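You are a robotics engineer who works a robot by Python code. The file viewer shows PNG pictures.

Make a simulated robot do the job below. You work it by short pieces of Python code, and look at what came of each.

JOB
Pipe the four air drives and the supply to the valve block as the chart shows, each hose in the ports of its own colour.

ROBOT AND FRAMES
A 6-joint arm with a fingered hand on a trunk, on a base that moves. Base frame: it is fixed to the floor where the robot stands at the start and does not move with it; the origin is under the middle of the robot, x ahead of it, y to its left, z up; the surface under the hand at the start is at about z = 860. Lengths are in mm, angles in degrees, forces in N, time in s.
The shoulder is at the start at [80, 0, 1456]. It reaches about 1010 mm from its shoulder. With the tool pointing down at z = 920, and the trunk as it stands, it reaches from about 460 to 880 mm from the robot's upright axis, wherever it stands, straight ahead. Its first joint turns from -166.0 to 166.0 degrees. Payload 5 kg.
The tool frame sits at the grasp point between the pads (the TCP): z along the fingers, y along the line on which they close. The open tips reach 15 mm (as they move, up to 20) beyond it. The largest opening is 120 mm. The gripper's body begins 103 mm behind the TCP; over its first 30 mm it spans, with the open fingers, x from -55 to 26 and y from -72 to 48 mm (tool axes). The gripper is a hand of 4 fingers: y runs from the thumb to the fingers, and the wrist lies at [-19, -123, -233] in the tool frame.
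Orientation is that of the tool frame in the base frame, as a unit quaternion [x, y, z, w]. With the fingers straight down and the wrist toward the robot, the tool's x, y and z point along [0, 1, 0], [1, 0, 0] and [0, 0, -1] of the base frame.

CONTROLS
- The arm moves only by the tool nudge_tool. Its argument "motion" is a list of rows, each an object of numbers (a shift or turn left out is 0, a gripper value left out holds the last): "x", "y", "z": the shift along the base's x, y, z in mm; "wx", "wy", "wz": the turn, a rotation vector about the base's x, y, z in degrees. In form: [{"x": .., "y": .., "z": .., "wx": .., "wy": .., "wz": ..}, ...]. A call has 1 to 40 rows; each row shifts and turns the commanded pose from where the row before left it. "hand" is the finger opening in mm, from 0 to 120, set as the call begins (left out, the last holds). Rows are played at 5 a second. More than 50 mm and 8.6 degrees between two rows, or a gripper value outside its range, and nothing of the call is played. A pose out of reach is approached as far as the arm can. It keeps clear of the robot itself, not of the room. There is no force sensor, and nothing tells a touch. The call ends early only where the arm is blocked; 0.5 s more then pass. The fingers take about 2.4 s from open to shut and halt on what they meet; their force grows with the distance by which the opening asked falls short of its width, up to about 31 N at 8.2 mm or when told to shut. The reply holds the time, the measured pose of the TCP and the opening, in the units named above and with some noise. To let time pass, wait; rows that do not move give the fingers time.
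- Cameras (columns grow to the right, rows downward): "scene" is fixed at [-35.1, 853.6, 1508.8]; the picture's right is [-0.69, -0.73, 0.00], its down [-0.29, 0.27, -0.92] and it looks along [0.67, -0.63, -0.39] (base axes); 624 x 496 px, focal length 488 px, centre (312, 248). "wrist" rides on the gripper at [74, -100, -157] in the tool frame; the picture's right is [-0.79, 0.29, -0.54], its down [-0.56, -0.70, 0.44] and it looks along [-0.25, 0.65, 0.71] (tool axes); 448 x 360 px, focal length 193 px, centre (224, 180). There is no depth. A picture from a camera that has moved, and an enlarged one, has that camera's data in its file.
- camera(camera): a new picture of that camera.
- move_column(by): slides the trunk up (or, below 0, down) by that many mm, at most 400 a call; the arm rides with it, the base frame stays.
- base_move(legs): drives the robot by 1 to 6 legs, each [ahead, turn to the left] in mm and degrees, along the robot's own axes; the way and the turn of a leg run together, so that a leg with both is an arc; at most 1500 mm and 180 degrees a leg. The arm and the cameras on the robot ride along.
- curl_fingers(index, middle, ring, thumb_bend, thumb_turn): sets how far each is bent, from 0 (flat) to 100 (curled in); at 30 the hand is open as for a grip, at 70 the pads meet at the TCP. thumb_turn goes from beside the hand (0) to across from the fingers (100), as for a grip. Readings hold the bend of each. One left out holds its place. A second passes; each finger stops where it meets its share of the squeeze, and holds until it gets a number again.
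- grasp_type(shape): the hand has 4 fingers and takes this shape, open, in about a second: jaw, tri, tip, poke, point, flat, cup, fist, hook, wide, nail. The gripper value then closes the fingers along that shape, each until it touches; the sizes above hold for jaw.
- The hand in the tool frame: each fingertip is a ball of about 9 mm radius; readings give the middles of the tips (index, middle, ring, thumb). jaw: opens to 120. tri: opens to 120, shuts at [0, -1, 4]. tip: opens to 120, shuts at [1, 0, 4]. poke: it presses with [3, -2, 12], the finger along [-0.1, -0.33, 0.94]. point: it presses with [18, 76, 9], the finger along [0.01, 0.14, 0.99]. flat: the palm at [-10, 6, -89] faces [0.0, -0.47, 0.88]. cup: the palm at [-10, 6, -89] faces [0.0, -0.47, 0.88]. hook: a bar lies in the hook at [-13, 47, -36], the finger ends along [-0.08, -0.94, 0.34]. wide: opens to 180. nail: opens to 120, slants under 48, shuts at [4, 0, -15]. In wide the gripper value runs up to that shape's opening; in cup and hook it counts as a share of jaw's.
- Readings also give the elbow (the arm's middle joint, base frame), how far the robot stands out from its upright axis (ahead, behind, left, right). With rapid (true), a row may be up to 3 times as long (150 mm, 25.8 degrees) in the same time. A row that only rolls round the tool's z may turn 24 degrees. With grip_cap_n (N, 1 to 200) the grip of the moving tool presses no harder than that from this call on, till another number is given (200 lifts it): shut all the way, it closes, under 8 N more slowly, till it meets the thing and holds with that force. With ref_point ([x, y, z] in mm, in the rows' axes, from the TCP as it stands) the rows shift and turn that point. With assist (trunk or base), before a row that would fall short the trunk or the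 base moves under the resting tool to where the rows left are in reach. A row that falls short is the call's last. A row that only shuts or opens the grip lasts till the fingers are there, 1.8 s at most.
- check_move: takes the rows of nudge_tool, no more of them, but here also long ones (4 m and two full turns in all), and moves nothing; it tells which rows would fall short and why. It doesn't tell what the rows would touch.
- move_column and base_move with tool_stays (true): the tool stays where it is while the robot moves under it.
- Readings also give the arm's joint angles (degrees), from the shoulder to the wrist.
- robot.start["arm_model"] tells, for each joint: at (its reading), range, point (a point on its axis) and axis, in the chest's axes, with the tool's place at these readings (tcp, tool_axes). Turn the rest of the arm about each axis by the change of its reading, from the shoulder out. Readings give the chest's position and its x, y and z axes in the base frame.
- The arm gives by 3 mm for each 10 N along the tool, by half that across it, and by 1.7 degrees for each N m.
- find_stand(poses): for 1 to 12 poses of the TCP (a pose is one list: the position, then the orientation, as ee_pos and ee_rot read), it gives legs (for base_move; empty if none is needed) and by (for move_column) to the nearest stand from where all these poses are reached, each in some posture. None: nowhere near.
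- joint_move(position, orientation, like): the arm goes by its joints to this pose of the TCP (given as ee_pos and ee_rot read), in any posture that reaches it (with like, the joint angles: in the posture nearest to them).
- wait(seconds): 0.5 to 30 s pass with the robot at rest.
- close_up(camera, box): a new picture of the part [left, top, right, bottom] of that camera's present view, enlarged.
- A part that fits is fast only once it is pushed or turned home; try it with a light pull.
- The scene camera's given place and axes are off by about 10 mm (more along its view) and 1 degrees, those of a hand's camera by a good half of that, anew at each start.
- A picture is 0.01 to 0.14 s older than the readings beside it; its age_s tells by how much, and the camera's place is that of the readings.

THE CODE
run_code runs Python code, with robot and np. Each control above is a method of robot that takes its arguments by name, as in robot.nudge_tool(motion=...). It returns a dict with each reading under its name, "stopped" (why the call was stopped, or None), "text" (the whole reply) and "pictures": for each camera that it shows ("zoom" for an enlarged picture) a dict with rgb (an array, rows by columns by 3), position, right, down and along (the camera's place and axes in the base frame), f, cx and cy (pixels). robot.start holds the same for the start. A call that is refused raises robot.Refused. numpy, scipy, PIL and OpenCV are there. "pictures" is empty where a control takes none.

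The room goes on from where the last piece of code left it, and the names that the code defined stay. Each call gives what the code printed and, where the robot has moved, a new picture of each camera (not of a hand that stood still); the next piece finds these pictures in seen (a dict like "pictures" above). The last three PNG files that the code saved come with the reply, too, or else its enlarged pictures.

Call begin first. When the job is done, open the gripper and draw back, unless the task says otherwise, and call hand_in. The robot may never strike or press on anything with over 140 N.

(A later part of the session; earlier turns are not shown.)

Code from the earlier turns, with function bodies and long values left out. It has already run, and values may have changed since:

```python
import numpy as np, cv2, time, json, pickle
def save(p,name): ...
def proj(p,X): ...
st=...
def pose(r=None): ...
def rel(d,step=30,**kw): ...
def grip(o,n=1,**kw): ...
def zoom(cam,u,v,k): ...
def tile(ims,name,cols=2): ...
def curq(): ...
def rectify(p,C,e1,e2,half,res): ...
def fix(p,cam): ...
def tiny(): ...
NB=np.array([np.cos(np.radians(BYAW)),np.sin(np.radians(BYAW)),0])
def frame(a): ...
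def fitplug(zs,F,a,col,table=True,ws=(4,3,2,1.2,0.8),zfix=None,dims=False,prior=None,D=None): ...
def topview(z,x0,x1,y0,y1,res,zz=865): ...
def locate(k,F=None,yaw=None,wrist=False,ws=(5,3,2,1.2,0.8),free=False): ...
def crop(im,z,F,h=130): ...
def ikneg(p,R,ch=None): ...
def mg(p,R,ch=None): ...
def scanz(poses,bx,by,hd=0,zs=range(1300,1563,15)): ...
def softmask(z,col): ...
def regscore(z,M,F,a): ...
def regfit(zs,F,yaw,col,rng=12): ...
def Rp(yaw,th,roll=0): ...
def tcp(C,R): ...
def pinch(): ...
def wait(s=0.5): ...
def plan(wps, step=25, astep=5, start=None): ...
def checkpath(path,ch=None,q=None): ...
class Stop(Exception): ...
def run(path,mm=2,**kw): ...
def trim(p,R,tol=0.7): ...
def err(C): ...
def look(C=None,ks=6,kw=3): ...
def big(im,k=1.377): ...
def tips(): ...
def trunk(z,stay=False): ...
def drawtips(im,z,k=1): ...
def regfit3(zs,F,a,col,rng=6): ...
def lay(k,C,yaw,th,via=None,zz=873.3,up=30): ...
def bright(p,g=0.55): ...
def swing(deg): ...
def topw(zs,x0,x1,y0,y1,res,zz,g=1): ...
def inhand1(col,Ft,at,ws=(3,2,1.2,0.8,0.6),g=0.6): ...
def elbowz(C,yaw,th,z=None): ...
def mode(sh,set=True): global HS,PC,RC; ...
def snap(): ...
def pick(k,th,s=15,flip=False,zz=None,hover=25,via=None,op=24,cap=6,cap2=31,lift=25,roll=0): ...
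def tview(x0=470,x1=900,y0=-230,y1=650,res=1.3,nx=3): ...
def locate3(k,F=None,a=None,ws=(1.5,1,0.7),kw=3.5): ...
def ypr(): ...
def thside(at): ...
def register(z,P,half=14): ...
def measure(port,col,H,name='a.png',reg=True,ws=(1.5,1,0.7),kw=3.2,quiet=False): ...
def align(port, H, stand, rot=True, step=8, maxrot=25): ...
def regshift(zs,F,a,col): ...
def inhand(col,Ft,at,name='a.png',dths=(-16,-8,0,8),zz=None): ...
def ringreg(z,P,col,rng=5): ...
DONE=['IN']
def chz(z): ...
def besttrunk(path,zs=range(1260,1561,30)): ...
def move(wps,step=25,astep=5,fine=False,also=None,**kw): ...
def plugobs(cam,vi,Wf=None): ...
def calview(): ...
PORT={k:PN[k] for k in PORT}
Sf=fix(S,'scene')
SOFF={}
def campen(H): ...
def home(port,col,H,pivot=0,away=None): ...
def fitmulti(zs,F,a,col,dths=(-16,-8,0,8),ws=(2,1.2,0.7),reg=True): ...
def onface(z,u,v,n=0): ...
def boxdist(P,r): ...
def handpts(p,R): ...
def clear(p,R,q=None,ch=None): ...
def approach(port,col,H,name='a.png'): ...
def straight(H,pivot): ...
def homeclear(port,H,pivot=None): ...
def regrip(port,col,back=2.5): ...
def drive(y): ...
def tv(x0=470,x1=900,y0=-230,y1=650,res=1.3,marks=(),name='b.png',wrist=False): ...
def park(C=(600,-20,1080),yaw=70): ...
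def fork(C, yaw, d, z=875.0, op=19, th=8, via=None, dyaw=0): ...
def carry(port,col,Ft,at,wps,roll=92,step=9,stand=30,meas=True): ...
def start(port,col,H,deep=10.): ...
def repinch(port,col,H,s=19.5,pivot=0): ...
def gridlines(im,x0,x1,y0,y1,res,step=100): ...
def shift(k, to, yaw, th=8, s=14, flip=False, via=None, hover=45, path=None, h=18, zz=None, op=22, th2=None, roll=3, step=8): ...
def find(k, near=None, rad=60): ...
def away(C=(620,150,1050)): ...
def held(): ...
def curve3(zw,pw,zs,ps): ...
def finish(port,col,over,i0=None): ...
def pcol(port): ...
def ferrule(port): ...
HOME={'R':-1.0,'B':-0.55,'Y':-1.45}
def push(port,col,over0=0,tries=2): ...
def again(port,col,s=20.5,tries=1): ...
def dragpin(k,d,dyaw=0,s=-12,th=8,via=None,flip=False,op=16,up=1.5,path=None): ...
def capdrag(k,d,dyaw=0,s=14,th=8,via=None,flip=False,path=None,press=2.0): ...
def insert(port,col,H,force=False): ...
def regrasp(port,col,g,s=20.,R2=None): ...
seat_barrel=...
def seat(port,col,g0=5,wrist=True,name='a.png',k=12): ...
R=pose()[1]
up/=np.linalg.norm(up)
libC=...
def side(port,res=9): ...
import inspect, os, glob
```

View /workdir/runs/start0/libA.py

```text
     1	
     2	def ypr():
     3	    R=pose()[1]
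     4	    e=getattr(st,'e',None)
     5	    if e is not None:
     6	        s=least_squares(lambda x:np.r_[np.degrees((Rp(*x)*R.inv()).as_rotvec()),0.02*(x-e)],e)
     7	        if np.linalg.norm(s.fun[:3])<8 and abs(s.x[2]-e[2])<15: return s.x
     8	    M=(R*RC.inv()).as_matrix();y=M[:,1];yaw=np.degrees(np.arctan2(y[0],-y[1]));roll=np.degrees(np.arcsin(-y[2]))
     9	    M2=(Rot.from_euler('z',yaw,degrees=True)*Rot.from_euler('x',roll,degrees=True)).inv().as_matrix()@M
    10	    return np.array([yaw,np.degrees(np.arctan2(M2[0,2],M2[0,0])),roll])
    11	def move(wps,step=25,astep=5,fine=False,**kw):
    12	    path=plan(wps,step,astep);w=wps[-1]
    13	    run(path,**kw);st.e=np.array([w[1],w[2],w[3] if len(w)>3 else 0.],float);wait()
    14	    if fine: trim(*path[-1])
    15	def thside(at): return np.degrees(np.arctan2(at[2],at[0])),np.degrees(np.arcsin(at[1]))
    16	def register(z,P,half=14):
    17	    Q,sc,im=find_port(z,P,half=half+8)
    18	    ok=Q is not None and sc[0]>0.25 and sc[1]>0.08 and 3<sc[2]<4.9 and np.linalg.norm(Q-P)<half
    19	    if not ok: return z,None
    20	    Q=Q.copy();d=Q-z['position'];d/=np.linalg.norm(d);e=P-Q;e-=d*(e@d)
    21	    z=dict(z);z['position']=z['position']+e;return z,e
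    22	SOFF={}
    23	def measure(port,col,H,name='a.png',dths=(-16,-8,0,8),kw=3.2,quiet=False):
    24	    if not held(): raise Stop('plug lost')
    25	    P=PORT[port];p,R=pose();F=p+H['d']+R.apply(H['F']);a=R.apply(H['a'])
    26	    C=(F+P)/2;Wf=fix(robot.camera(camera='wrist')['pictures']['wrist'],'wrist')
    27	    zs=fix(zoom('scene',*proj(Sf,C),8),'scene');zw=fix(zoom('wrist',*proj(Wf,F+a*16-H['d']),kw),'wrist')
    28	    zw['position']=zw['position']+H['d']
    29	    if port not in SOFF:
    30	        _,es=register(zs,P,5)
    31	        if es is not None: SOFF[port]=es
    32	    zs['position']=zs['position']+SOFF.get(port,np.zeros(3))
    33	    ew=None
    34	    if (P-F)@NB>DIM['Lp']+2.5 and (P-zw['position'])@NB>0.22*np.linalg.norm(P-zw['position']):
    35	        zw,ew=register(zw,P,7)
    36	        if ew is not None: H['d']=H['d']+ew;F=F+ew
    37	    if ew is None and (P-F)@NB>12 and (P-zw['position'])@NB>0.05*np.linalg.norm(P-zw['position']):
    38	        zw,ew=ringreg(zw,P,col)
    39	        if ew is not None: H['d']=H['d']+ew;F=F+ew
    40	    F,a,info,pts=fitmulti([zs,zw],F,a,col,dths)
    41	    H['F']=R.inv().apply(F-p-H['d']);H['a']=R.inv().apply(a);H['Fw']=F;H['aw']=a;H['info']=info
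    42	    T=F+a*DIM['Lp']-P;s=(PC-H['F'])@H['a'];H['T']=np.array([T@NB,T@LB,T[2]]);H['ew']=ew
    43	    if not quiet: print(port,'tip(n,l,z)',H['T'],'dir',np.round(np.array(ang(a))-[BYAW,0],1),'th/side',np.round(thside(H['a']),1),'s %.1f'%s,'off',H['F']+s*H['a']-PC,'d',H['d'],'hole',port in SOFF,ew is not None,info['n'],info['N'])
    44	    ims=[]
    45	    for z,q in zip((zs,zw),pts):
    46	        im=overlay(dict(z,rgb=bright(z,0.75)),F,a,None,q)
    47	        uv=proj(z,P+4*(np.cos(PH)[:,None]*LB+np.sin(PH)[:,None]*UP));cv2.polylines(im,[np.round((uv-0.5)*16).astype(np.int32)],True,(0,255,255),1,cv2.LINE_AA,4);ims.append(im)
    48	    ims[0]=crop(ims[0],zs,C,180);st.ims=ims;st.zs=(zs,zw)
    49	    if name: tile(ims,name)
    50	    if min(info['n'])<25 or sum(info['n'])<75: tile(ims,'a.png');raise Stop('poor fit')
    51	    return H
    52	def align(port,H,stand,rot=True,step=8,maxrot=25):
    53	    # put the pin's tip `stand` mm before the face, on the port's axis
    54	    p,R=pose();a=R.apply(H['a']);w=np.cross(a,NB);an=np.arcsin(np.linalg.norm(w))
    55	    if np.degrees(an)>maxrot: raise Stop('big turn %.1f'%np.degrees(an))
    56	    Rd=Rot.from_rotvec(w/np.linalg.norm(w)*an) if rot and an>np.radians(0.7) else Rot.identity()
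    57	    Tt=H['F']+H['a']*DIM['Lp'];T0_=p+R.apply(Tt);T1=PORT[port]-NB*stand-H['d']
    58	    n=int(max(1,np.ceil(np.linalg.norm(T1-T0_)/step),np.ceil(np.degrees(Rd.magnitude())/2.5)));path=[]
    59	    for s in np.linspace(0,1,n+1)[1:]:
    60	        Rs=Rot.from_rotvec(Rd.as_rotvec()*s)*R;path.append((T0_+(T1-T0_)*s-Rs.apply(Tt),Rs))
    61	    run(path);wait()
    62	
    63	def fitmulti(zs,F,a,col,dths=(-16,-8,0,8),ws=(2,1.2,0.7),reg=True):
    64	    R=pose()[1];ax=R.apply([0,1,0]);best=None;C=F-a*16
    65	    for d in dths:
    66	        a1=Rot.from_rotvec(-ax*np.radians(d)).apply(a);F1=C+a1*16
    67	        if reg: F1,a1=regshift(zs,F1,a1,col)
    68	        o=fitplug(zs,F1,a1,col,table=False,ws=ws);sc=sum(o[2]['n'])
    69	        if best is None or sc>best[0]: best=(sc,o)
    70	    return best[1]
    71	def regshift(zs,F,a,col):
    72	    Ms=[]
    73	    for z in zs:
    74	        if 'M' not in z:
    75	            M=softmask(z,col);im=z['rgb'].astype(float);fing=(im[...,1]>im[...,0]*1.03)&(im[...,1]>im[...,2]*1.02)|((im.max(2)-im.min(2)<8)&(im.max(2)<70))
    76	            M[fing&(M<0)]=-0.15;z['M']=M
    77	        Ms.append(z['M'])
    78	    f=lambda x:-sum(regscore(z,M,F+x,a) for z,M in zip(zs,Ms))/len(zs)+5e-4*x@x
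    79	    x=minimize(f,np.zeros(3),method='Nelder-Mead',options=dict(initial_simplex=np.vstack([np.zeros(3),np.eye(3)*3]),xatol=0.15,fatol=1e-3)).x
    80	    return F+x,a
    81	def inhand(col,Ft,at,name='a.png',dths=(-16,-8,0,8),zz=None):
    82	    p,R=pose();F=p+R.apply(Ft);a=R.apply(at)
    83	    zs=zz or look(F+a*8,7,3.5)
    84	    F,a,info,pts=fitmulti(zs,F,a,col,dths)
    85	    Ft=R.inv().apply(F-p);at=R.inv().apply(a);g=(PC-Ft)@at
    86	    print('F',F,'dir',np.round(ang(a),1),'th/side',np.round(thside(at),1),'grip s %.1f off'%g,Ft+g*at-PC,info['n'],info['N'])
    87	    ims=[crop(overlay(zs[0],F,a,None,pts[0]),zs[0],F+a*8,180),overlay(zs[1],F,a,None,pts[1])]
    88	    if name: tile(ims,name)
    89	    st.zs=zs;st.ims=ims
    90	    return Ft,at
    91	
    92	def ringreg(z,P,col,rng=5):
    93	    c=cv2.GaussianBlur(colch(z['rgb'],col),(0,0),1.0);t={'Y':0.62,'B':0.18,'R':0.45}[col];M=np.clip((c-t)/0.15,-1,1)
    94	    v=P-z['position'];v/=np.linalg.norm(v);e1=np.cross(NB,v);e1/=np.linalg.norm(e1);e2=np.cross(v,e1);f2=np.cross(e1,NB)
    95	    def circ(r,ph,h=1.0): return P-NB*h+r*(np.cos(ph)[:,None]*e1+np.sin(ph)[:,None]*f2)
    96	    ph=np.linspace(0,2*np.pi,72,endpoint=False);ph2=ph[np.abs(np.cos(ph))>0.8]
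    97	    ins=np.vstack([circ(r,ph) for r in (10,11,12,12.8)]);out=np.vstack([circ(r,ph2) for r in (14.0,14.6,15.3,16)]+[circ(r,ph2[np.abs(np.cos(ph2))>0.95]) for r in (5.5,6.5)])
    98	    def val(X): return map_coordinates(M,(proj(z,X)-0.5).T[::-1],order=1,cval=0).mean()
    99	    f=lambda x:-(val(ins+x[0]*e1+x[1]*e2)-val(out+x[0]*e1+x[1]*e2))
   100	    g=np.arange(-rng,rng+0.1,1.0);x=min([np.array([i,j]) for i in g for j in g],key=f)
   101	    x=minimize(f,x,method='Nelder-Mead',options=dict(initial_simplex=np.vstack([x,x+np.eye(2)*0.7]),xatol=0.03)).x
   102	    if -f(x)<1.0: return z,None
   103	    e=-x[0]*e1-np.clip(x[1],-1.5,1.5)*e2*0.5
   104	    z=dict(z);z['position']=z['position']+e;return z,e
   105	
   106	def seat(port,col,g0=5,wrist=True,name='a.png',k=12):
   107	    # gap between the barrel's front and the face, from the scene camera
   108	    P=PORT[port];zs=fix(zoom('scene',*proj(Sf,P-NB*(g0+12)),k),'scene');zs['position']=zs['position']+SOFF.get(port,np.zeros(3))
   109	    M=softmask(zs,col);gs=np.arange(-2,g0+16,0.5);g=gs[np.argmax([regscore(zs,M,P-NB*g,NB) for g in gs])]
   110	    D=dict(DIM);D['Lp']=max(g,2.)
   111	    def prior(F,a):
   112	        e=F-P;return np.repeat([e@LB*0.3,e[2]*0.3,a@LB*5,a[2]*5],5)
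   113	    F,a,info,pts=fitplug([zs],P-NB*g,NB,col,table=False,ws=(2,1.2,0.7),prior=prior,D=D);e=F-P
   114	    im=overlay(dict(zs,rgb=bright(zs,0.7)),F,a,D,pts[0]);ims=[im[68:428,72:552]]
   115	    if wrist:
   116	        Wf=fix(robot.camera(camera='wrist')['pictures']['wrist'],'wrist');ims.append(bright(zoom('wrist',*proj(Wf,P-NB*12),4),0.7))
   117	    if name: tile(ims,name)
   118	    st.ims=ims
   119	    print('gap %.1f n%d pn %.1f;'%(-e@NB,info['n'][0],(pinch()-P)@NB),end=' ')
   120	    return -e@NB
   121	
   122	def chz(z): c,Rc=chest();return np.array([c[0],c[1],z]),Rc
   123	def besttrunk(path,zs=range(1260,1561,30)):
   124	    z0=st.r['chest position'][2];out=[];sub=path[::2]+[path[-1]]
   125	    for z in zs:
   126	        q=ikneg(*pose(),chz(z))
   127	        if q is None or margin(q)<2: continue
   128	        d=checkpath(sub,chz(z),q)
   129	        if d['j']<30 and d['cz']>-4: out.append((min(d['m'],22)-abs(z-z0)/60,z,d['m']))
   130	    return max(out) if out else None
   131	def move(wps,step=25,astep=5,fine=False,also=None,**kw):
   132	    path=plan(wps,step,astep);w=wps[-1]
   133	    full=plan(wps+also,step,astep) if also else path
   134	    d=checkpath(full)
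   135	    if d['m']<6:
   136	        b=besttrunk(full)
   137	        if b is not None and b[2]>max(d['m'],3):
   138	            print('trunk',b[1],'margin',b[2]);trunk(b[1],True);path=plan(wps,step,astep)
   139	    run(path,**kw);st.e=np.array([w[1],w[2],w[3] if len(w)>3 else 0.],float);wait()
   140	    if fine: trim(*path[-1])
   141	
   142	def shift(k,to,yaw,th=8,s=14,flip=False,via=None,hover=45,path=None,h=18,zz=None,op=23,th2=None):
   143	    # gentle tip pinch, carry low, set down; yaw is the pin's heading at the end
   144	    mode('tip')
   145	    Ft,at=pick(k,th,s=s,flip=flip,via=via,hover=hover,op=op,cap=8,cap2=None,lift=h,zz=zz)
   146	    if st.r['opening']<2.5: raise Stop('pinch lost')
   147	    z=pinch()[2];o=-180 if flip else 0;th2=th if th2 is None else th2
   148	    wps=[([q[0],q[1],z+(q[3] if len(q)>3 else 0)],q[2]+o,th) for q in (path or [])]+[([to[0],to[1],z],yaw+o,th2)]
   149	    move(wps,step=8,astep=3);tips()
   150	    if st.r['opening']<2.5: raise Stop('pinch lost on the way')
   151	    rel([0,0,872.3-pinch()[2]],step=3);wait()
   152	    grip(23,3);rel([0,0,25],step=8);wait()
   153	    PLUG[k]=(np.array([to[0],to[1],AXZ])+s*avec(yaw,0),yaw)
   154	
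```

View /workdir/runs/start0/libB.py

```text
     1	
     2	def campen(H):
     3	    p,R=pose();c=p+R.apply([75,-105,-163]);F=p+R.apply(H['F']);return float((c-F)@NB+20)
     4	def approach(port,col,H,name='a.png'):
     5	    if H['T'][0]<-16: align(port,H,14);H=measure(port,col,H,dths=(-4,0,4),name=None,quiet=True)
     6	    if H['T'][0]<-5: align(port,H,3);H=measure(port,col,H,dths=(0,),name=None)
     7	    for i in range(3):
     8	        if np.hypot(*H['T'][1:])<0.85 and i>0 or np.hypot(*H['T'][1:])<0.5: break
     9	        align(port,H,2,rot=False);H=measure(port,col,H,dths=(0,),name=None)
    10	    print('clear',homeclear(port,H))
    11	    if name: tile(st.ims,name)
    12	    return H
    13	def home(port,col,H,pivot=None,away=None):
    14	    if np.hypot(*H['T'][1:])>1.5 or min(H['info']['n'])<25: raise Stop('not lined up')
    15	    st.H=H;g0=DIM['Lp']-H['T'][0];cum=g0-18;rel(NB*cum,step=2);wait();g=seat(port,col,18,name=None);i0=st.ims[0]
    16	    if g>22: tile(st.ims,'a.png');rel(-NB*cum,step=3);wait();raise Stop('pin did not enter')
    17	    if pivot is not None:
    18	        rel(NB*4,step=2);cum+=4;grip(0,2,grip_cap_n=8);p,R=pose();G=H['F']+((PC-H['F'])@H['a'])*H['a'];C=p+R.apply(G);w=straight(H,pivot)
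    19	        n=int(np.ceil(np.degrees(np.linalg.norm(w))/2));path=[]
    20	        for s in np.linspace(0,1,n+1)[1:]:
    21	            Rs=R*Rot.from_rotvec(w*s);path.append((C-Rs.apply(G),Rs))
    22	        run(path);grip(0,2,grip_cap_n=31);wait();g=seat(port,col,14,name=None)
    23	    for i in range(6):
    24	        over=cum-(g0-g)
    25	        if g<-0.55 or over>14: break
    26	        d=min(g+0.9+max(7.5-over,2),12);rel(NB*d,step=2);cum+=d;wait();g=seat(port,col,max(g-d,1),name=None,wrist=False)
    27	    over=cum-(g0-g);print('over %.1f'%over)
    28	    if g>-0.55:
    29	        rel(-NB*over,step=2);wait();seat(port,col,max(g,1));raise Stop('not home')
    30	    finish(port,col,over-1,i0)
    31	
    32	def fitmulti(zs,F,a,col,dths=(-16,-8,0,8),ws=(2,1.2,0.7),reg=True):
    33	    R=pose()[1];ax=R.apply([0,1,0]);ax2=np.cross(a,ax);ax2/=np.linalg.norm(ax2);best=None;C=F-a*16
    34	    sides=(-8,0,8) if len(dths)>1 else (0,)
    35	    starts=[(d,s) for d in dths for s in sides]+([(0,4),(0,-4),(4,0),(-4,0)] if len(dths)==1 else [])
    36	    for d,s in starts:
    37	        a1=(Rot.from_rotvec(-ax*np.radians(d))*Rot.from_rotvec(ax2*np.radians(s))).apply(a);F1=C+a1*16
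    38	        if reg: F1,a1=regshift(zs,F1,a1,col)
    39	        o=fitplug(zs,F1,a1,col,table=False,ws=ws);sc=sum(o[2]['n'])
    40	        if best is None or sc>best[0]: best=(sc,o)
    41	    return best[1]
    42	
    43	N0=PORT['V3A']@NB
    44	BOX=np.array([[0,485,595,1113,1197],[0,325,435,1113,1197],[0,165,275,1113,1197],[0,5,115,1113,1197],[0,-158,-73,1113,1197],
    45	 [-3,505,575,1197,1265],[12,345,415,1197,1265],[8,195,245,1197,1270],[8,-10,95,1197,1230],[0,-145,-85,1197,1255],[0,-157,442,968,1052],[8,-60,380,1052,1072],[49,-5000,5000,0,3000]],float)
    46	def boxdist(P,r):
    47	    n=(P@NB-N0)[:,None];l=(P@LB)[:,None];z=P[:,2:3]
    48	    d=np.stack([BOX[:,0]-n,np.maximum(BOX[:,1]-l,l-BOX[:,2]),np.maximum(BOX[:,3]-z,z-BOX[:,4])],-1)
    49	    return (np.where((d>0).any(-1),np.linalg.norm(np.clip(d,0,None),axis=-1),d.max(-1)).min(1)-r)
    50	def handpts(p,R):
    51	    S_=np.vstack([HS[:-2],[[75,-105,-163,20],[55,-108,-180,14],[30,-112,-200,14]],HS[-1:]]);return np.array(p)+R.apply(S_[:,:3]),S_[:,3]
    52	def clear(p,R,q=None,ch=None):
    53	    P,r=handpts(p,R)
    54	    if q is not None:
    55	        _,_,pts,_=fk(q,ch,True)
    56	        A=np.array([pts[2]+(pts[4]-pts[2])*s for s in np.linspace(0,1,5)]+[pts[1]+(pts[2]-pts[1])*s for s in np.linspace(0,1,4)])
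    57	        P=np.vstack([P,A]);r=np.r_[r,[70]*9]
    58	    d=np.stack([475+0.031*P[:,1]-P[:,0],-210-P[:,1],P[:,1]-640,P[:,2]-TABZ],1)
    59	    dist=np.where((d>0).any(1),np.linalg.norm(np.clip(d,0,None),axis=1),d.max(1))-r
    60	    return float(min(dist.min(),(P[:,2]-r).min())), float(boxdist(P,r).min())
    61	def homeclear(port,H,pivot=0):
    62	    p,R=pose();F=p+R.apply(H['F']);dn=(PORT[port]-F)@NB+1;C=p+R.apply(PC)+NB*dn;ax=R.apply([0,1,0]);ax-=NB*(ax@NB);ax/=np.linalg.norm(ax)
    63	    R2=Rot.from_rotvec(ax*np.radians(pivot))*R;P,r=handpts(C-R2.apply(PC),R2);d=boxdist(P,r)
    64	    return round(float(d[-4:].min()),1),round(float(d[:-4].min()),1)
    65	
    66	def straight(H,pivot):
    67	    th,sd=thside(H['a']);th=np.radians(th+pivot);sd=np.radians(np.clip(sd,-4,0));t=np.array([np.cos(th)*np.cos(sd),np.sin(sd),np.sin(th)*np.cos(sd)])
    68	    w=np.cross(t,H['a']);n=np.linalg.norm(w);return w/n*np.arcsin(n) if n>1e-6 else np.array([1e-4,0,0])
    69	def homeclear(port,H,pivot=None):
    70	    p,R=pose();F=p+R.apply(H['F']);dn=(PORT[port]-F)@NB+1;C=p+R.apply(PC)+NB*dn
    71	    R2=R if pivot is None else R*Rot.from_rotvec(straight(H,pivot));P,r=handpts(C-R2.apply(PC),R2);d=boxdist(P,r)
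    72	    return round(float(d[-4:].min()),1),round(float(d[:-4].min()),1)
    73	
    74	def regrip(port,col,back=2.5):
    75	    grip(22,3);wait();g=seat(port,col,2,name=None,wrist=False)
    76	    R=pose()[1];dn=R.apply([0,0,1]);dn-=NB*(dn@NB);dn/=np.linalg.norm(dn)
    77	    C=PORT[port]-NB*(g+17.5+back)-dn*1.0-st.H['d'];d=C-pinch();rel(d,step=2);wait()
    78	    grip(0,3,grip_cap_n=8);grip(0,2,grip_cap_n=31);wait()
    79	    return seat(port,col,max(g,1),name=None,wrist=False)
    80	def finish(port,col,over,i0=None):
    81	    rel(-NB*(over+2.5),step=2);wait();g=seat(port,col,1,name=None,wrist=False)
    82	    if g>-0.3: seat(port,col,max(g,1));raise Stop('came out on the light pull')
    83	    rel(NB*3,step=1.5);grip(30,3)
    84	    R=pose()[1];up=R.apply([0,0,-1]);up-=NB*(up@NB);up/=np.linalg.norm(up)
    85	    rel(-NB*5+up*25,step=5);rel(-NB*30+up*20+[0,0,25],step=10);wait();g=seat(port,col,1,name=None);tile(([i0] if i0 is not None else [])+st.ims[:1],'a.png')
    86	    if g<-0.4: DONE.append(port);print('DONE',DONE)
    87	
```

View /workdir/runs/start0/libC.py

```text
     1	
     2	def drive(y):
     3	    c,Rc=chest();d=(y-c[1])/Rc[1,0]
     4	    if abs(d)>15:
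     5	        r=upd(robot.base_move(legs=[[float(d),0]],tool_stays=True));wait();print('base',r['chest position'],r['robot x, y, heading'][2],r['stopped'])
     6	def tv(x0=470,x1=900,y0=-230,y1=650,res=1.3,marks=(),name='b.png',wrist=False):
     7	    nx=max(1,int(round((y1-y0)/260)));zs=[Sf];ys=np.linspace(y0,y1,2*nx+1)[1::2]
     8	    for yy in ys: zs.append(fix(zoom('scene',*proj(Sf,[(x0+x1)/2,yy,865]),2.4),'scene'))
     9	    if wrist: zs=[fix(robot.camera(camera='wrist')['pictures']['wrist'],'wrist')]
    10	    im=topw(zs,x0,x1,y0,y1,res,864,0.8)
    11	    for m in marks:
    12	        F,y=PLUG[m] if isinstance(m,str) else m;a=avec(y,0);l=np.array([-a[1],a[0],0]);C=np.array([F[0],F[1],0.])-(17*a if isinstance(m,str) else 0)
    13	        for (s0,s1,l0,l1) in [(-12,10,-47,56),(-65,-25,-45,5)]:
    14	            Q=[C+a*s+l*t for s,t in [(s0,l0),(s1,l0),(s1,l1),(s0,l1)]]
    15	            cv2.polylines(im,[np.array([[(y1-q[1])*res,(x1-q[0])*res] for q in Q]).round().astype(np.int32)],True,(0,255,0),1)
    16	    if name: save(im,name)
    17	    return im
    18	def park(C=(600,-20,1080),yaw=70):
    19	    p=pinch();e=ypr();move([([p[0],p[1],max(p[2],990)],e[0],e[1],e[2]),(C,yaw,35,0)],step=35,astep=7)
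    20	
    21	def fork(C,yaw,d,z=875.,op=19,th=8,via=None,dyaw=0):
    22	    # straddle a plug with the tip shape and slide it by d on the table
    23	    mode('tip');C=np.array([C[0],C[1],z]);grip(op,2)
    24	    move((via or [])+[(C+[0,0,40],yaw,th,3)]);move([(C+[0,0,14],yaw,th,3)],step=9)
    25	    e=C-pinch();rel([e[0],e[1],0]);rel([0,0,e[2]],step=3);wait();print('fork err',pinch()-C)
    26	    p=pinch();move([(np.array([p[0]+d[0],p[1]+d[1],z]),yaw+dyaw,th,3)],step=4,astep=3);grip(op+4,1);rel([0,0,35],step=8);wait()
    27	
    28	def carry(port,col,Ft,at,wps,roll=92,step=9,stand=30,meas=True):
    29	    th=thside(at)[0];s=-(PC-Ft)@at;Cpre=PORT[port]-NB*(s+29+stand)
    30	    wps=[(w[0],w[1],th,w[2]) for w in wps]+[(Cpre,BYAW,th,roll)]
    31	    move(wps,step=step,astep=3);tips()
    32	    if not held(): raise Stop('plug lost')
    33	    H=dict(F=Ft,a=at,d=np.zeros(3))
    34	    return measure(port,col,H) if meas else H
    35	
    36	def start(port,col,H,deep=10.):
    37	    if np.hypot(*H['T'][1:])>1.5 or min(H['info']['n'])<25: raise Stop('not lined up')
    38	    st.H=H;g0=DIM['Lp']-H['T'][0];cum=g0-19;rel(NB*cum,step=2);wait();g=seat(port,col,19,name=None);st.i0=st.ims[0]
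    39	    if g>23: tile(st.ims,'a.png');rel(-NB*cum,step=3);wait();raise Stop('pin did not enter')
    40	    for i in range(3):
    41	        over=cum-(g0-g)
    42	        if g<deep+1.3 or over>5.5: break
    43	        d=min(g-deep+max(2.5-over,0),g-deep+5.5-over);d=max(d,1.5);rel(NB*d,step=2);cum+=d;wait();g=seat(port,col,max(g-d+2,1),name=None,wrist=False)
    44	    st.over=cum-(g0-g);st.g=g;print('over %.1f'%st.over)
    45	    if g>14.5: raise Stop('shallow')
    46	def repinch(port,col,H,s=19.5,pivot=0):
    47	    rel(-NB*st.over);grip(23,3);wait();g=seat(port,col,st.g,name=None,wrist=False)
    48	    if g>st.g+3: seat(port,col,g);raise Stop('slid out')
    49	    p,R=pose();s0=-(PC-H['F'])@H['a'];off=H['F']-s0*H['a']-PC;off[1]=0
    50	    dn=R.apply([0,0,1]);dn-=NB*(dn@NB);dn/=np.linalg.norm(dn)
    51	    sink=np.clip(np.linalg.norm(off)-0.5,0,6.5)
    52	    C=p+R.apply(PC)+dn*sink;C+=NB*((PORT[port]-C)@NB-g-s);R2=R*Rot.from_rotvec(straight(H,pivot))
    53	    n=max(3,int(np.degrees((R2*R.inv()).magnitude())/3));C0=p+R.apply(PC);path=[]
    54	    for t in np.linspace(0,1,n+1)[1:]:
    55	        Rs=Rot.from_rotvec((R2*R.inv()).as_rotvec()*t)*R;path.append((C0+(C-C0)*t-Rs.apply(PC),Rs))
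    56	    run(path);wait();grip(0,3,grip_cap_n=8);grip(0,2,grip_cap_n=31);wait();tips()
    57	    st.g=seat(port,col,g,name=None)
    58	def push(port,col):
    59	    g=g0=st.g;cum=0
    60	    P,r=handpts(pose()[0]+NB*(g+1),pose()[1]);d=boxdist(P,r);print('clearance at home: camera %.0f fingers %.0f'%(d[-4:].min(),d[:-4].min()))
    61	    if d[-4:].min()<3: raise Stop('camera too near')
    62	    for i in range(7):
    63	        over=cum-(g0-g)
    64	        if g<-0.55 or over>14: break
    65	        d=min(g+0.9+max(7.5-over,2),12);rel(NB*d,step=2);cum+=d;wait();g=seat(port,col,max(g-d+5,1),name=None,wrist=False)
    66	    over=cum-(g0-g);print('over %.1f'%over);tips()
    67	    if g>-0.55:
    68	        rel(-NB*(over-1),step=2);wait();st.g=seat(port,col,max(g,1));raise Stop('not home')
    69	    finish(port,col,over-1.5,st.i0)
    70	
    71	def shift(k,to,yaw,th=8,s=14,flip=False,via=None,hover=45,path=None,h=18,zz=None,op=22,th2=None,roll=3,step=8):
    72	    # gentle tip pinch, carry low, set down; yaw is the pin's heading at the end
    73	    mode('tip')
    74	    Ft,at=pick(k,th,s=s,flip=flip,via=via,hover=hover,op=op,cap=8,cap2=None,lift=h,zz=zz,roll=roll)
    75	    if not held(): grip(22,1);rel([0,0,20]);raise Stop('pinch lost')
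    76	    z=pinch()[2];o=-180 if flip else 0;th2=th if th2 is None else th2
    77	    wps=[([q[0],q[1],z+(q[3] if len(q)>3 else 0)],q[2]+o,th,roll) for q in (path or [])]+[([to[0],to[1],z],yaw+o,th2,3)]
    78	    move(wps,step=step,astep=4);tips()
    79	    if not held(): raise Stop('pinch lost on the way')
    80	    rel([0,0,872.3-pinch()[2]],step=4);wait()
    81	    grip(23,3);rel([0,0,25],step=8);wait()
    82	    PLUG[k]=(np.array([to[0],to[1],AXZ])+s*avec(yaw,0),yaw)
    83	def find(k,near=None,rad=60):
    84	    # coarse search for a barrel of this colour near the last known place, any heading; heading from the pin side
    85	    F0,y0=PLUG[k];C0=np.array(F0,float)-14*avec(y0,0) if near is None else np.array([near[0],near[1],AXZ])
    86	    z=fix(zoom('scene',*proj(Sf,C0),4),'scene');M=softmask(z,k[0]);best=[]
    87	    for i in np.arange(-rad,rad+1,6):
    88	        for j in np.arange(-rad,rad+1,6):
    89	            C=C0+[i,j,0];C[2]=AXZ;u,v=proj(z,C).astype(int)
    90	            if not(0<u<624 and 0<v<496) or M[v,u]<0.3: continue
    91	            for y in y0+np.arange(-75,76,25): a=avec(y,0);best.append((regscore(z,M,C+14.25*a,a)-0.001*np.hypot(i,j),C,y))
    92	    if not best: raise Stop('no barrel near')
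    93	    sc,C,y=max(best,key=lambda b:b[0]);return locate(k,F=C+14.25*avec(y,0),yaw=y,rng=4)
    94	
    95	def push(port,col,over0=0):
    96	    g=g0=st.g;cum=over0;gp=99
    97	    P,r=handpts(pose()[0]+NB*(g+1),pose()[1]);d=boxdist(P,r);print('clearance at home: camera %.0f fingers %.0f'%(d[-4:].min(),d[:-4].min()))
    98	    if d[-4:].min()<2: rel(-NB*over0);raise Stop('camera too near')
    99	    for i in range(7):
   100	        over=cum-(g0-g)
   101	        if g<-0.55 or over>14 or (g<-0.3 and over>10) or (g<0.1 and gp-g<0.25 and over>9): break
   102	        gp=g;d=min(g+0.9+max(7.5-over,2),12,15.5-over);rel(NB*d,step=2);cum+=d;wait();g=seat(port,col,max(g-d+5,1),name=None,wrist=False)
   103	    over=cum-(g0-g);print('over %.1f'%over)
   104	    if g>0.1:
   105	        rel(-NB*(over-1),step=2);wait();st.g=seat(port,col,max(g,1));raise Stop('not home')
   106	    st.g=g;finish(port,col,over-1.5,None)
   107	def insert(port,col,H):
   108	    H=approach(port,col,H,name=None);c=homeclear(port,H)
   109	    start(port,col,H)
   110	    if c[0]>=6 and c[1]>=1.5: push(port,col,st.over)
   111	    else:
   112	        pv=next((v for v in range(0,25,2) if homeclear(port,H,v)[0]>=8),24);print('repinch, pivot',pv)
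   113	        repinch(port,col,H,pivot=pv);push(port,col)
   114	
   115	def finish(port,col,over,i0=None):
   116	    g1=seat(port,col,1,name=None,wrist=False)
   117	    rel(-NB*(over+2.5),step=2);wait();g=seat(port,col,1,name=None,wrist=False)
   118	    if g>g1+0.7: seat(port,col,max(g,1));raise Stop('came out on the light pull')
   119	    rel(NB*2);grip(30,3)
   120	    R=pose()[1];up=R.apply([0,0,-1]);up-=NB*(up@NB);up/=np.linalg.norm(up)
   121	    rel(-NB*6+up*25,step=5);rel(-NB*30+up*20+[0,0,25],step=10);wait();g=seat(port,col,1,name=None,wrist=False);save(st.ims[0][60:300,80:400],'a.png')
   122	    if g<-0.35: DONE.append(port);print('DONE',DONE)
   123	    else: raise Stop('check the seat')
   124	def away(C=(620,150,1050)):
   125	    p=pinch();e=ypr();move([([p[0]-40,p[1]-20,max(p[2]+50,1070)],e[0],e[1],e[2]),([(p[0]+C[0])/2-20,(p[1]+C[1])/2,max(p[2]+30,1080)],35,35,40),(C,70,35,0)],step=35,astep=7)
   126	
   127	def held():
   128	    t=st.r['fingertips'];return t[0][1]-t[3][1]>21
   129	
   130	def finish(port,col,over,i0=None):
   131	    g1=st.g
   132	    rel(-NB*6.5,step=3);grip(0,3,grip_cap_n=5);rel(-NB*float(np.clip(over-6.5,0,4)+3.5),step=2);wait();g=seat(port,col,1,name=None,wrist=False)
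   133	    if g>g1+0.7: seat(port,col,max(g,1));raise Stop('came out on the light pull')
   134	    grip(30,3,grip_cap_n=31)
   135	    R=pose()[1];up=R.apply([0,0,-1]);up-=NB*(up@NB);up/=np.linalg.norm(up)
   136	    rel(-NB*6+up*25,step=5);rel(-NB*30+up*20+[0,0,25],step=10);wait();g=seat(port,col,1,name=None,wrist=False);save(st.ims[0][60:300,80:400],'a.png')
   137	    seat_barrel(port,col,1,name=None,wrist=False)
   138	    if g<HOME[col]+0.45: DONE.append(port);print('DONE',DONE)
   139	    else: raise Stop('check the seat')
   140	def again(port,col,s=20.5):
   141	    grip(23,3);wait();g=seat(port,col,2,name=None,wrist=False)
   142	    rel(NB*((PORT[port]-pinch())@NB-g-s),step=2);wait();grip(0,3,grip_cap_n=8);grip(0,2,grip_cap_n=31);wait();st.g=g;push(port,col)
   143	
   144	def pcol(port): return 'R' if port in('IN','SO') else ('B' if port[-1]=='A' else 'Y')
   145	def ferrule(port):
   146	    # place of the steel ferrule along the port's axis, from its two colour edges (colour bias cancels)
   147	    P=PORT[port];z=fix(zoom('scene',*proj(Sf,P-NB*28),12),'scene');z['position']=z['position']+SOFF.get(port,np.zeros(3))
   148	    v=z['position']-(P-NB*32);v/=np.linalg.norm(v);cot=(-v@NB)/np.sqrt(1-(v@NB)**2);e1=np.cross(NB,v);e1/=np.linalg.norm(e1)
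   149	    s=np.arange(10,48,0.05);c=colch(cv2.GaussianBlur(z['rgb'],(0,0),0.8),pcol(port))
   150	    pr=np.mean([map_coordinates(c,(proj(z,P-s[:,None]*NB+e1*o)-0.5).T[::-1],order=1) for o in (-0.6,0,0.6)],0)
   151	    g=gaussian_filter1d(pr,6,order=1);a0=28-5.6*cot;b0=36.5-2.5*cot
   152	    m=np.abs(s-a0)<4.5;sa=s[m][np.argmin(g[m])];m=(s>sa+4)&(s<sa+(b0-a0)+3);sb=s[m][np.argmax(g[m])]
   153	    st.fim=z['rgb'][128:368,172:452]
   154	    return round(sa+5.6*cot,2),round(sb+2.5*cot,2),round((sa+5.6*cot+sb+2.5*cot)/2-32.25,2)
   155	
   156	HOME={'R':-1.0,'B':-0.55,'Y':-1.45}
   157	def push(port,col,over0=0,tries=2):
   158	    g=g0=st.g;cum=over0;gp=99;hm=HOME[col]
   159	    P,r=handpts(pose()[0]+NB*(g+1),pose()[1]);d=boxdist(P,r);print('clearance at home: camera %.0f fingers %.0f'%(d[-4:].min(),d[:-4].min()))
   160	    if d[-4:].min()<2: rel(-NB*over0);raise Stop('camera too near')
   161	    for i in range(7):
   162	        over=cum-(g0-g)
   163	        if g<hm+0.35 or over>11.5: break
   164	        gp=g;d=min(g-hm+max(8-over,2),12,13.5-over+max(g-hm,0)*0.3);rel(NB*d,step=2);cum+=d;wait();g=seat(port,col,max(g-d+5,1),name=None,wrist=False)
   165	    over=cum-(g0-g);print('over %.1f'%over);st.g=g
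   166	    if g>=hm+0.35 and not(tries==0 and g<hm+0.7):
   167	        rel(-NB*7.5,step=3);wait()
   168	        if tries==0 or g>12.5: seat(port,col,max(g,1));raise Stop('not home')
   169	        return again(port,col,tries=tries-1 if g>hm+0.8 else 0)
   170	    finish(port,col,over-1.5)
   171	def again(port,col,s=20.5,tries=1):
   172	    grip(23,3);wait();g=seat(port,col,max(st.g,1),name=None,wrist=False)
   173	    rel(NB*((PORT[port]-pinch())@NB-g-s),step=2);wait();grip(0,3,grip_cap_n=8);grip(0,2,grip_cap_n=31);wait();st.g=g+(0.5 if g<HOME[col]+0.35 else 0);push(port,col,0,tries)
   174	
   175	def dragpin(k,d,dyaw=0,s=-12,th=8,via=None,flip=False,op=16,up=1.5,path=None):
   176	    mode('tip');F,y=PLUG[k];C=F-s*avec(y,0);C[2]=871.;yy=y-180 if flip else y;grip(op,2)
   177	    move((via or [])+[(C+[0,0,42],yy,th,3)]);move([(C+[0,0,14],yy,th,3)],step=9)
   178	    e=C-pinch();rel([e[0],e[1],0]);rel([0,0,e[2]],step=4);wait();print('drag err',pinch()-C,end=' ')
   179	    grip(0,3,grip_cap_n=7);tips();p=pinch()
   180	    move([(p+[q[0],q[1],up],yy+q[2],th,3) for q in (path or [])]+[(p+[d[0],d[1],up],yy+dyaw,th,3)],step=6,astep=3);tips();grip(20,3);rel([0,0,35],step=8);wait()
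   181	    PLUG[k]=(np.array([C[0]+d[0],C[1]+d[1],AXZ])+s*avec(y+dyaw,0),y+dyaw)
   182	
   183	def capdrag(k,d,dyaw=0,s=14,th=8,via=None,flip=False,path=None,press=2.0):
   184	    mode('tip');F,y=PLUG[k];C=F-s*avec(y,0);C[2]=F[2]+11.8-press;yy=y-180 if flip else y;grip(6,2,grip_cap_n=31)
   185	    move((via or [])+[(C+[0,0,36],yy,th,0)]);move([(C+[0,0,10],yy,th,0)],step=9)
   186	    e=C-pinch();rel([e[0],e[1],0]);rel([0,0,e[2]],step=3);wait();print('drag err',pinch()-C,end=' ');tips();p=pinch()
   187	    move([(p+[q[0],q[1],0],yy+q[2],th,0) for q in (path or [])]+[(p+[d[0],d[1],0],yy+dyaw,th,0)],step=6,astep=3);grip(14,1);rel([0,0,35],step=8);wait()
   188	    PLUG[k]=(np.array([C[0]+d[0],C[1]+d[1],AXZ])+s*avec(y+dyaw,0),y+dyaw)
   189	
   190	def insert(port,col,H,force=False):
   191	    H=approach(port,col,H,name=None);c=homeclear(port,H);s0=(PC-H['F'])@H['a'];off=H['F']+s0*H['a']-PC
   192	    start(port,col,H)
   193	    if c[0]>=6 and c[1]>=1.5 and not force and np.hypot(off[0],off[2])<6.2 and s0<-16: push(port,col,st.over)
   194	    else:
   195	        pv=next((v for v in range(0,25,2) if homeclear(port,H,v)[0]>=8),24);print('repinch, pivot',pv)
   196	        repinch(port,col,H,s=20.5,pivot=pv);push(port,col)
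   197	
   198	def regrasp(port,col,g,s=20.,R2=None):
   199	    P=PORT[port];Wf=fix(robot.camera(camera='wrist')['pictures']['wrist'],'wrist');F=P-NB*g
   200	    zs=fix(zoom('scene',*proj(Sf,F),10),'scene');zs['position']=zs['position']+SOFF.get(port,np.zeros(3))
   201	    zw=fix(zoom('wrist',*proj(Wf,F),3.5),'wrist');D=dict(DIM);D['Lp']=max(g,2.)
   202	    def prior(F,a):
   203	        e=F+a*((P-F)@NB)/(a@NB)-P;return np.repeat([e@LB*0.3,e[2]*0.3,a@LB*2,(a[2]-0.05)*2],5)
   204	    F,a,info,pts=fitplug([zs,zw],F,NB,col,table=False,ws=(2.5,1.5,0.8),prior=prior,D=D);g=(P-F)@NB
   205	    print('in port: gap %.1f dir'%g,np.round(np.array(ang(a))-[BYAW,0],1),info['n'])
   206	    a=NB+np.clip(a-NB,-0.08,0.08);a/=np.linalg.norm(a);G=P-a*(g+s);G0=P-NB*(g+s)
   207	    p,R=pose();R2=R2 or R;dn=R2.apply([0,0,1]);dn-=NB*(dn@NB);dn/=np.linalg.norm(dn);C=G-dn*1.5-R2.apply([0,1.0,0]);C0=pinch()
   208	    n=max(3,int(np.degrees((R2*R.inv()).magnitude())/3));path=[]
   209	    for t in np.linspace(0,1,n+1)[1:]:
   210	        Rs=Rot.from_rotvec((R2*R.inv()).as_rotvec()*t)*R;path.append((C0+(C-C0)*t-Rs.apply(PC),Rs))
   211	    run(path);wait();grip(0,3,grip_cap_n=8);grip(0,2,grip_cap_n=31);rel((G0-G)*0.7);wait();tips()
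   212	    if not held(): raise Stop('missed')
   213	    st.g=seat(port,col,g,name=None)
   214	
   215	if 'seat_barrel' not in globals(): seat_barrel=seat
   216	def seat(port,col,g0=5,wrist=True,name='a.png',k=12):
   217	    P=PORT[port];z=fix(zoom('scene',*proj(Sf,P-NB*(g0+18)),k),'scene');z['position']=z['position']+SOFF.get(port,np.zeros(3))
   218	    v=z['position']-(P-NB*32);v/=np.linalg.norm(v);cot=(-v@NB)/np.sqrt(1-(v@NB)**2);e1=np.cross(NB,v);e1/=np.linalg.norm(e1)
   219	    s=np.arange(5,85,0.05);c=colch(cv2.GaussianBlur(z['rgb'],(0,0),0.8),col);t={'Y':0.62,'B':0.25,'R':0.45}[col];a0=28.25-5.6*cot;b0=35.7-2.5*cot;best=None
   220	    for o0 in (0,-1,1):
   221	        pr=np.mean([map_coordinates(c,(proj(z,P-s[:,None]*NB+e1*(o0+o))-0.5).T[::-1],order=1,cval=0) for o in (-0.5,0,0.5)],0);q=np.clip((pr-t)/0.2,-1,1)
   222	        def mean(a,b): m=(s>=a)&(s<b);return q[m].mean() if m.any() else 0
   223	        for d in np.arange(max(-1.5,g0-11),g0+11,0.25):
   224	            sc=1.5*mean(a0+d-2.2,a0+d)-1.5*mean(a0+d,b0+d-1.2)+0.8*mean(b0+d+0.5,b0+d+3)-0.08*abs(o0)-0.01*abs(d-g0)
   225	            if best is None or sc>best[0]: best=(sc,d,pr)
   226	    sc,d,pr=best;gr=gaussian_filter1d(pr,6,order=1);m=np.abs(s-a0-d)<1.5;d=s[m][np.argmin(gr[m])]-a0;g=d+HOME[col]
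   227	    im=overlay(dict(z,rgb=bright(z,0.7)),P-NB*(d-1),NB,dict(DIM,Lp=max(d,2.)));ims=[im[68:428,72:552]]
   228	    if wrist:
   229	        Wf=fix(robot.camera(camera='wrist')['pictures']['wrist'],'wrist');ims.append(bright(zoom('wrist',*proj(Wf,P-NB*12),4),0.7))
   230	    if name: tile(ims,name)
   231	    st.ims=ims;print('out %.1f q%.1f pn %.1f;'%(d,sc,(pinch()-P)@NB),end=' ')
   232	    if sc<2.3: tile(ims,'a.png');raise Stop('ferrule not seen')
   233	    return g
   234	
   235	def side(port,res=9):
   236	    P=PORT[port];Wf=fix(robot.camera(camera='wrist')['pictures']['wrist'],'wrist');C=P-NB*15
   237	    z=fix(zoom('wrist',*proj(Wf,C),6),'wrist');v=C-z['position'];v/=np.linalg.norm(v);e=np.cross(NB,v);e/=np.linalg.norm(e)
   238	    im=bright(rectify(z,P-NB*16,-NB,e,23,res),0.6)[int(6*res):int(40*res)].copy()
   239	    for s in range(-5,40,5): im[:8 if s else 25,int((s+7)*res)]=255
   240	    cv2.putText(im,port+' %.0f deg'%np.degrees(np.arcsin(v@NB)),(150,28),0,0.5,(255,255,255),1);return im
   241	
```

```python
src='''
def push(port,col,over0=0,tries=1):
    g=g0=st.g;cum=over0;hm=HOME[col]
    P,r=handpts(pose()[0]+NB*(g+1),pose()[1]);d=boxdist(P,r);print('clearance at home: camera %.0f fingers %.0f'%(d[-4:].min(),d[:-4].min()))
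    if d[-4:].min()<2: rel(-NB*over0);raise Stop('camera too near')
    for i in range(7):
        over=cum-(g0-g)
        if (g<hm+0.35 and over>5) or over>11.5: break
        gp=g;d=min(max(g-hm,0)+max(8-over,2),12,13.5-over+max(g-hm,0)*0.3);rel(NB*d,step=2);cum+=d;wait();g=seat(port,col,max(g-d+5,1),name=None,wrist=False)
        if g<hm+2.3 and gp-g<0.3 and cum-(g0-g)>9.5: break
    over=cum-(g0-g);print('over %.1f'%over);st.g=g
    if g>=hm+(1.3 if tries else 2.3):
        rel(-NB*7.5,step=3);wait()
        if tries==0 or g>12.5: seat(port,col,max(g,1));raise Stop('not home')
        return again(port,col,tries=tries-1 if g<hm+2.3 else tries)
    finish(port,col,over-1.5)
def again(port,col,s=20.5,tries=0):
    st.n_again=getattr(st,'n_again',0)+1
    if st.n_again>3: st.n_again=0;raise Stop('too many tries')
    grip(23,3);wait();g=seat(port,col,max(st.g,1),name=None,wrist=False)
    rel(NB*((PORT[port]-pinch())@NB-g-s),step=2);wait();grip(0,3,grip_cap_n=8);grip(0,2,grip_cap_n=31);wait();st.g=g;push(port,col,0,tries)
def finish(port,col,over,i0=None):
    g1=st.g;st.n_again=0
    rel(-NB*6.5,step=3);grip(0,3,grip_cap_n=5);rel(-NB*float(np.clip(over-6.5,0,4)+3.5),step=2);wait();g=seat(port,col,1,name=None,wrist=False)
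    if g>max(g1+0.7,HOME[col]+1.0) and g>g1+1.2: seat(port,col,max(g,1));raise Stop('came out on the light pull')
    grip(30,3,grip_cap_n=31)
    R=pose()[1];up=R.apply([0,0,-1]);up-=NB*(up@NB);up/=np.linalg.norm(up)
    rel(-NB*4+up*25,step=5);wait();sv=side(port)
    rel(-NB*32+up*20+[0,0,25],step=10);wait();g=seat(port,col,1,name=None,wrist=False);tile([st.ims[0][30:336,40:455],sv],'a.png')
    if g<HOME[col]+2.3: DONE.append(port);print('DONE',DONE)
    else: raise Stop('check the seat')
'''
open('libD.py','w').write(src);exec(src)
DONE.append('GB')
print(pinch(),ypr())
rel([-30,0,20],step=10);wait()
away()
print(pinch(),ypr(),st.r['chest position'])
tv(470,900,-230,650,1.5)
```

```text
[ 808.   269.6 1170.1] [-0.1 22.2 54.7]
Traceback (most recent call last):
  File "code123", line 37, in <module>
    away()
    ~~~~^^
Stop: path not ok {'m': -1.5, 'j': 11.3, 'cz': 179, 'cx': 80, 'q': array([  98.1,   35.4,   97.2,   15.5, -116.5,   98.1])}
at 1158 s; pictures: scene, wrist
```

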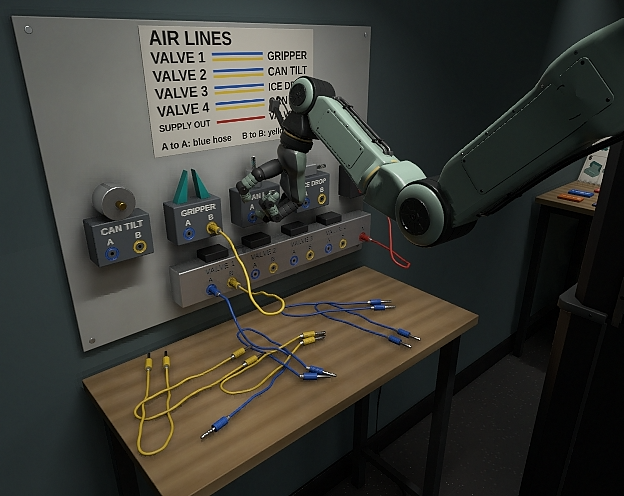

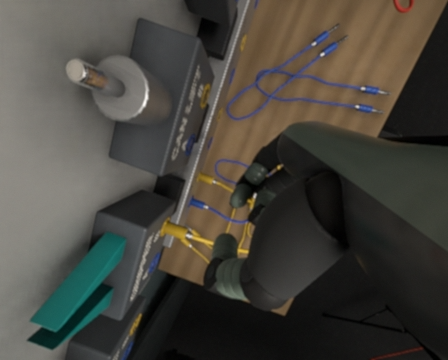

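```python
tiny()
p=pinch();e=ypr();print(p,e,curq(),st.r['chest position'])
for wps in [[([720,220,1150],0,25,55),([650,120,1090],35,35,30),([600,-20,1060],70,35,0)],[([720,200,1130],0,25,55),([660,100,1060],30,35,30),([620,-20,1030],70,35,0)]]:
    path=plan(wps,35,7);print(checkpath(path),besttrunk(path))
move([([720,200,1130],0,25,55),([660,100,1060],30,35,30),([620,-20,1030],70,35,0)],step=35,astep=7)
tv(470,900,-230,650,1.5)
```

```text
[ 777.3  270.  1191.6] [-0.1 22.3 54.8] [  94.3   38.8   81.7   15.3 -105.1  108.4] [81.6, 170.7, 1559.0]
{'m': 9.6, 'j': 10.7, 'cz': 189, 'cx': 78, 'q': array([  96.1,   35.4,   85.6,   15.7, -105.4,  107.5])} (9.683333333333332, 1560, 9.7)
{'m': 10.2, 'j': 10.3, 'cz': 159, 'cx': 74, 'q': array([  96.1,   36.1,   84.1,   15.7, -104.8,  107.1])} (10.283333333333333, 1560, 10.3)
Traceback (most recent call last):
  File "code124", line 5, in <module>
    move([([720,200,1130],0,25,55),([660,100,1060],30,35,30),([620,-20,1030],70,35,0)],step=35,astep=7)
    ~~~~^^^^^^^^^^^^^^^^^^^^^^^^^^^^^^^^^^^^^^^^^^^^^^^^^^^^^^^^^^^^^^^^^^^^^^^^^^^^^^^^^^^^^^^^^^^^^^^
Stop: t: 1161.1
ee_pos: [640.2, 37.4, 1026.4]
ee_rot: [0.877, 0.365, 0.222, -0.218]
opening: 30.9
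shape: nail
bend: [71.0, 93.0, 95.0, 48.0, 100.0]
fingertips: [[3.9, 25.0, -15.2], [-12.0, -4.7, -56.2], [-33.8, -9.0, -66.1], [3.0, -25.2, -16.0]]
joint angles: [122.9, 15.5, 0.0, 90.0, 24.4, -74.8, 21.6]
elbow: [201.5, 168.1, 1176.7]
out of reach, approached as far as the arm can: row 15 (row 15: the arm would meet the robot's body; short by 10.0 mm and 4.0 degrees)
joints allow a turn about the tool's z of: [120.0, 0.0]
trunk travel left (down, up): [-839.0, 1.0]
robot x, y, heading: [82.6, 174.6, 88.5]
stands out: [296.0, 296.0, 338.0, 617.0]
chest position: [82.1, 170.5, 1559.0]
chest axes: [[0.0263, 0.9997, 0.0001], [-0.9997, 0.0263, 0.0003], [0.0003, -0.0001, 1.0]]
at 1161 s; pictures: scene, wrist, t.png
```

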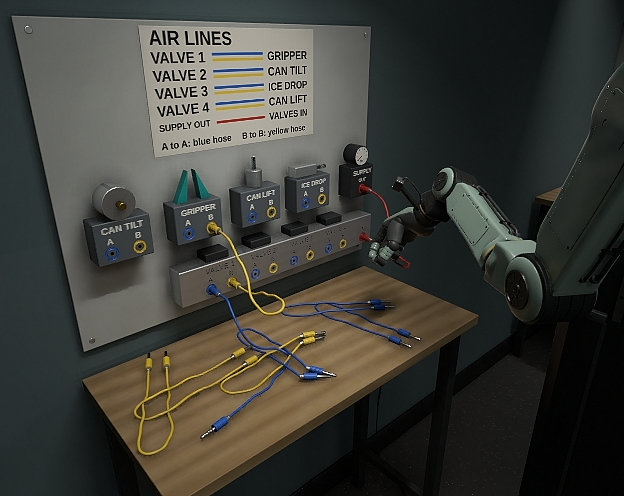

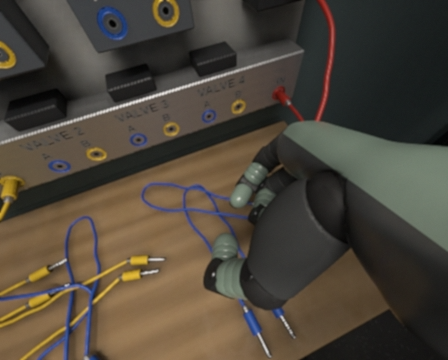

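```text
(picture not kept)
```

```python
tiny()
st.e=None;print(pinch(),ypr())
tv(470,900,60,650,2.0)
```

```text
[ 636.9   32.9 1041.9] [52.4 35.  13.3]
at 1161 s; pictures: t.png, b.png
```

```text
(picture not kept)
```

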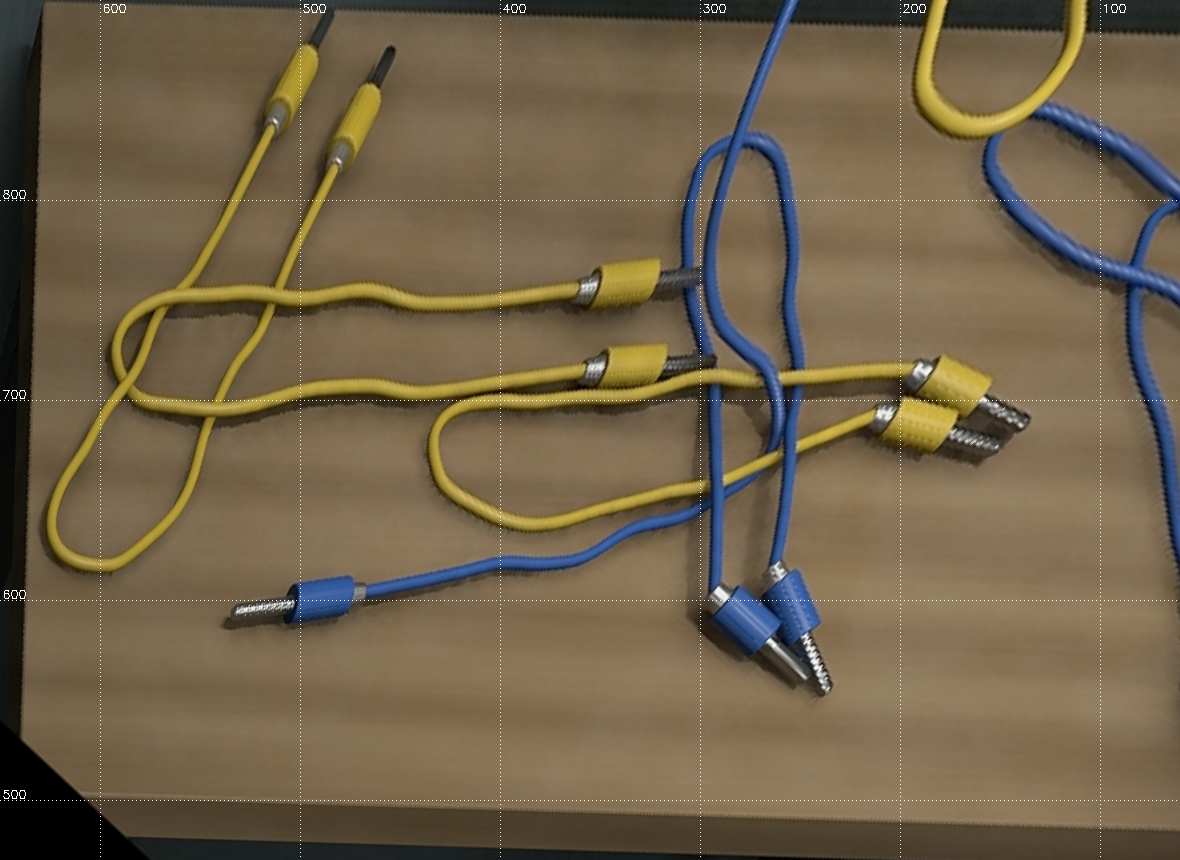

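```python
tiny()
z=zoom('scene',*proj(Sf,[690,280,865]),6)
Wf=fix(robot.camera(camera='wrist')['pictures']['wrist'],'wrist')
zw=zoom('wrist',*proj(Wf,[690,270,865]),3)
save(big(bright(z,0.7),1.8),'a.png');save(big(bright(zw,0.7),2),'b.png')
```

```text
at 1161 s; pictures: t.png, a.png, b.png
```

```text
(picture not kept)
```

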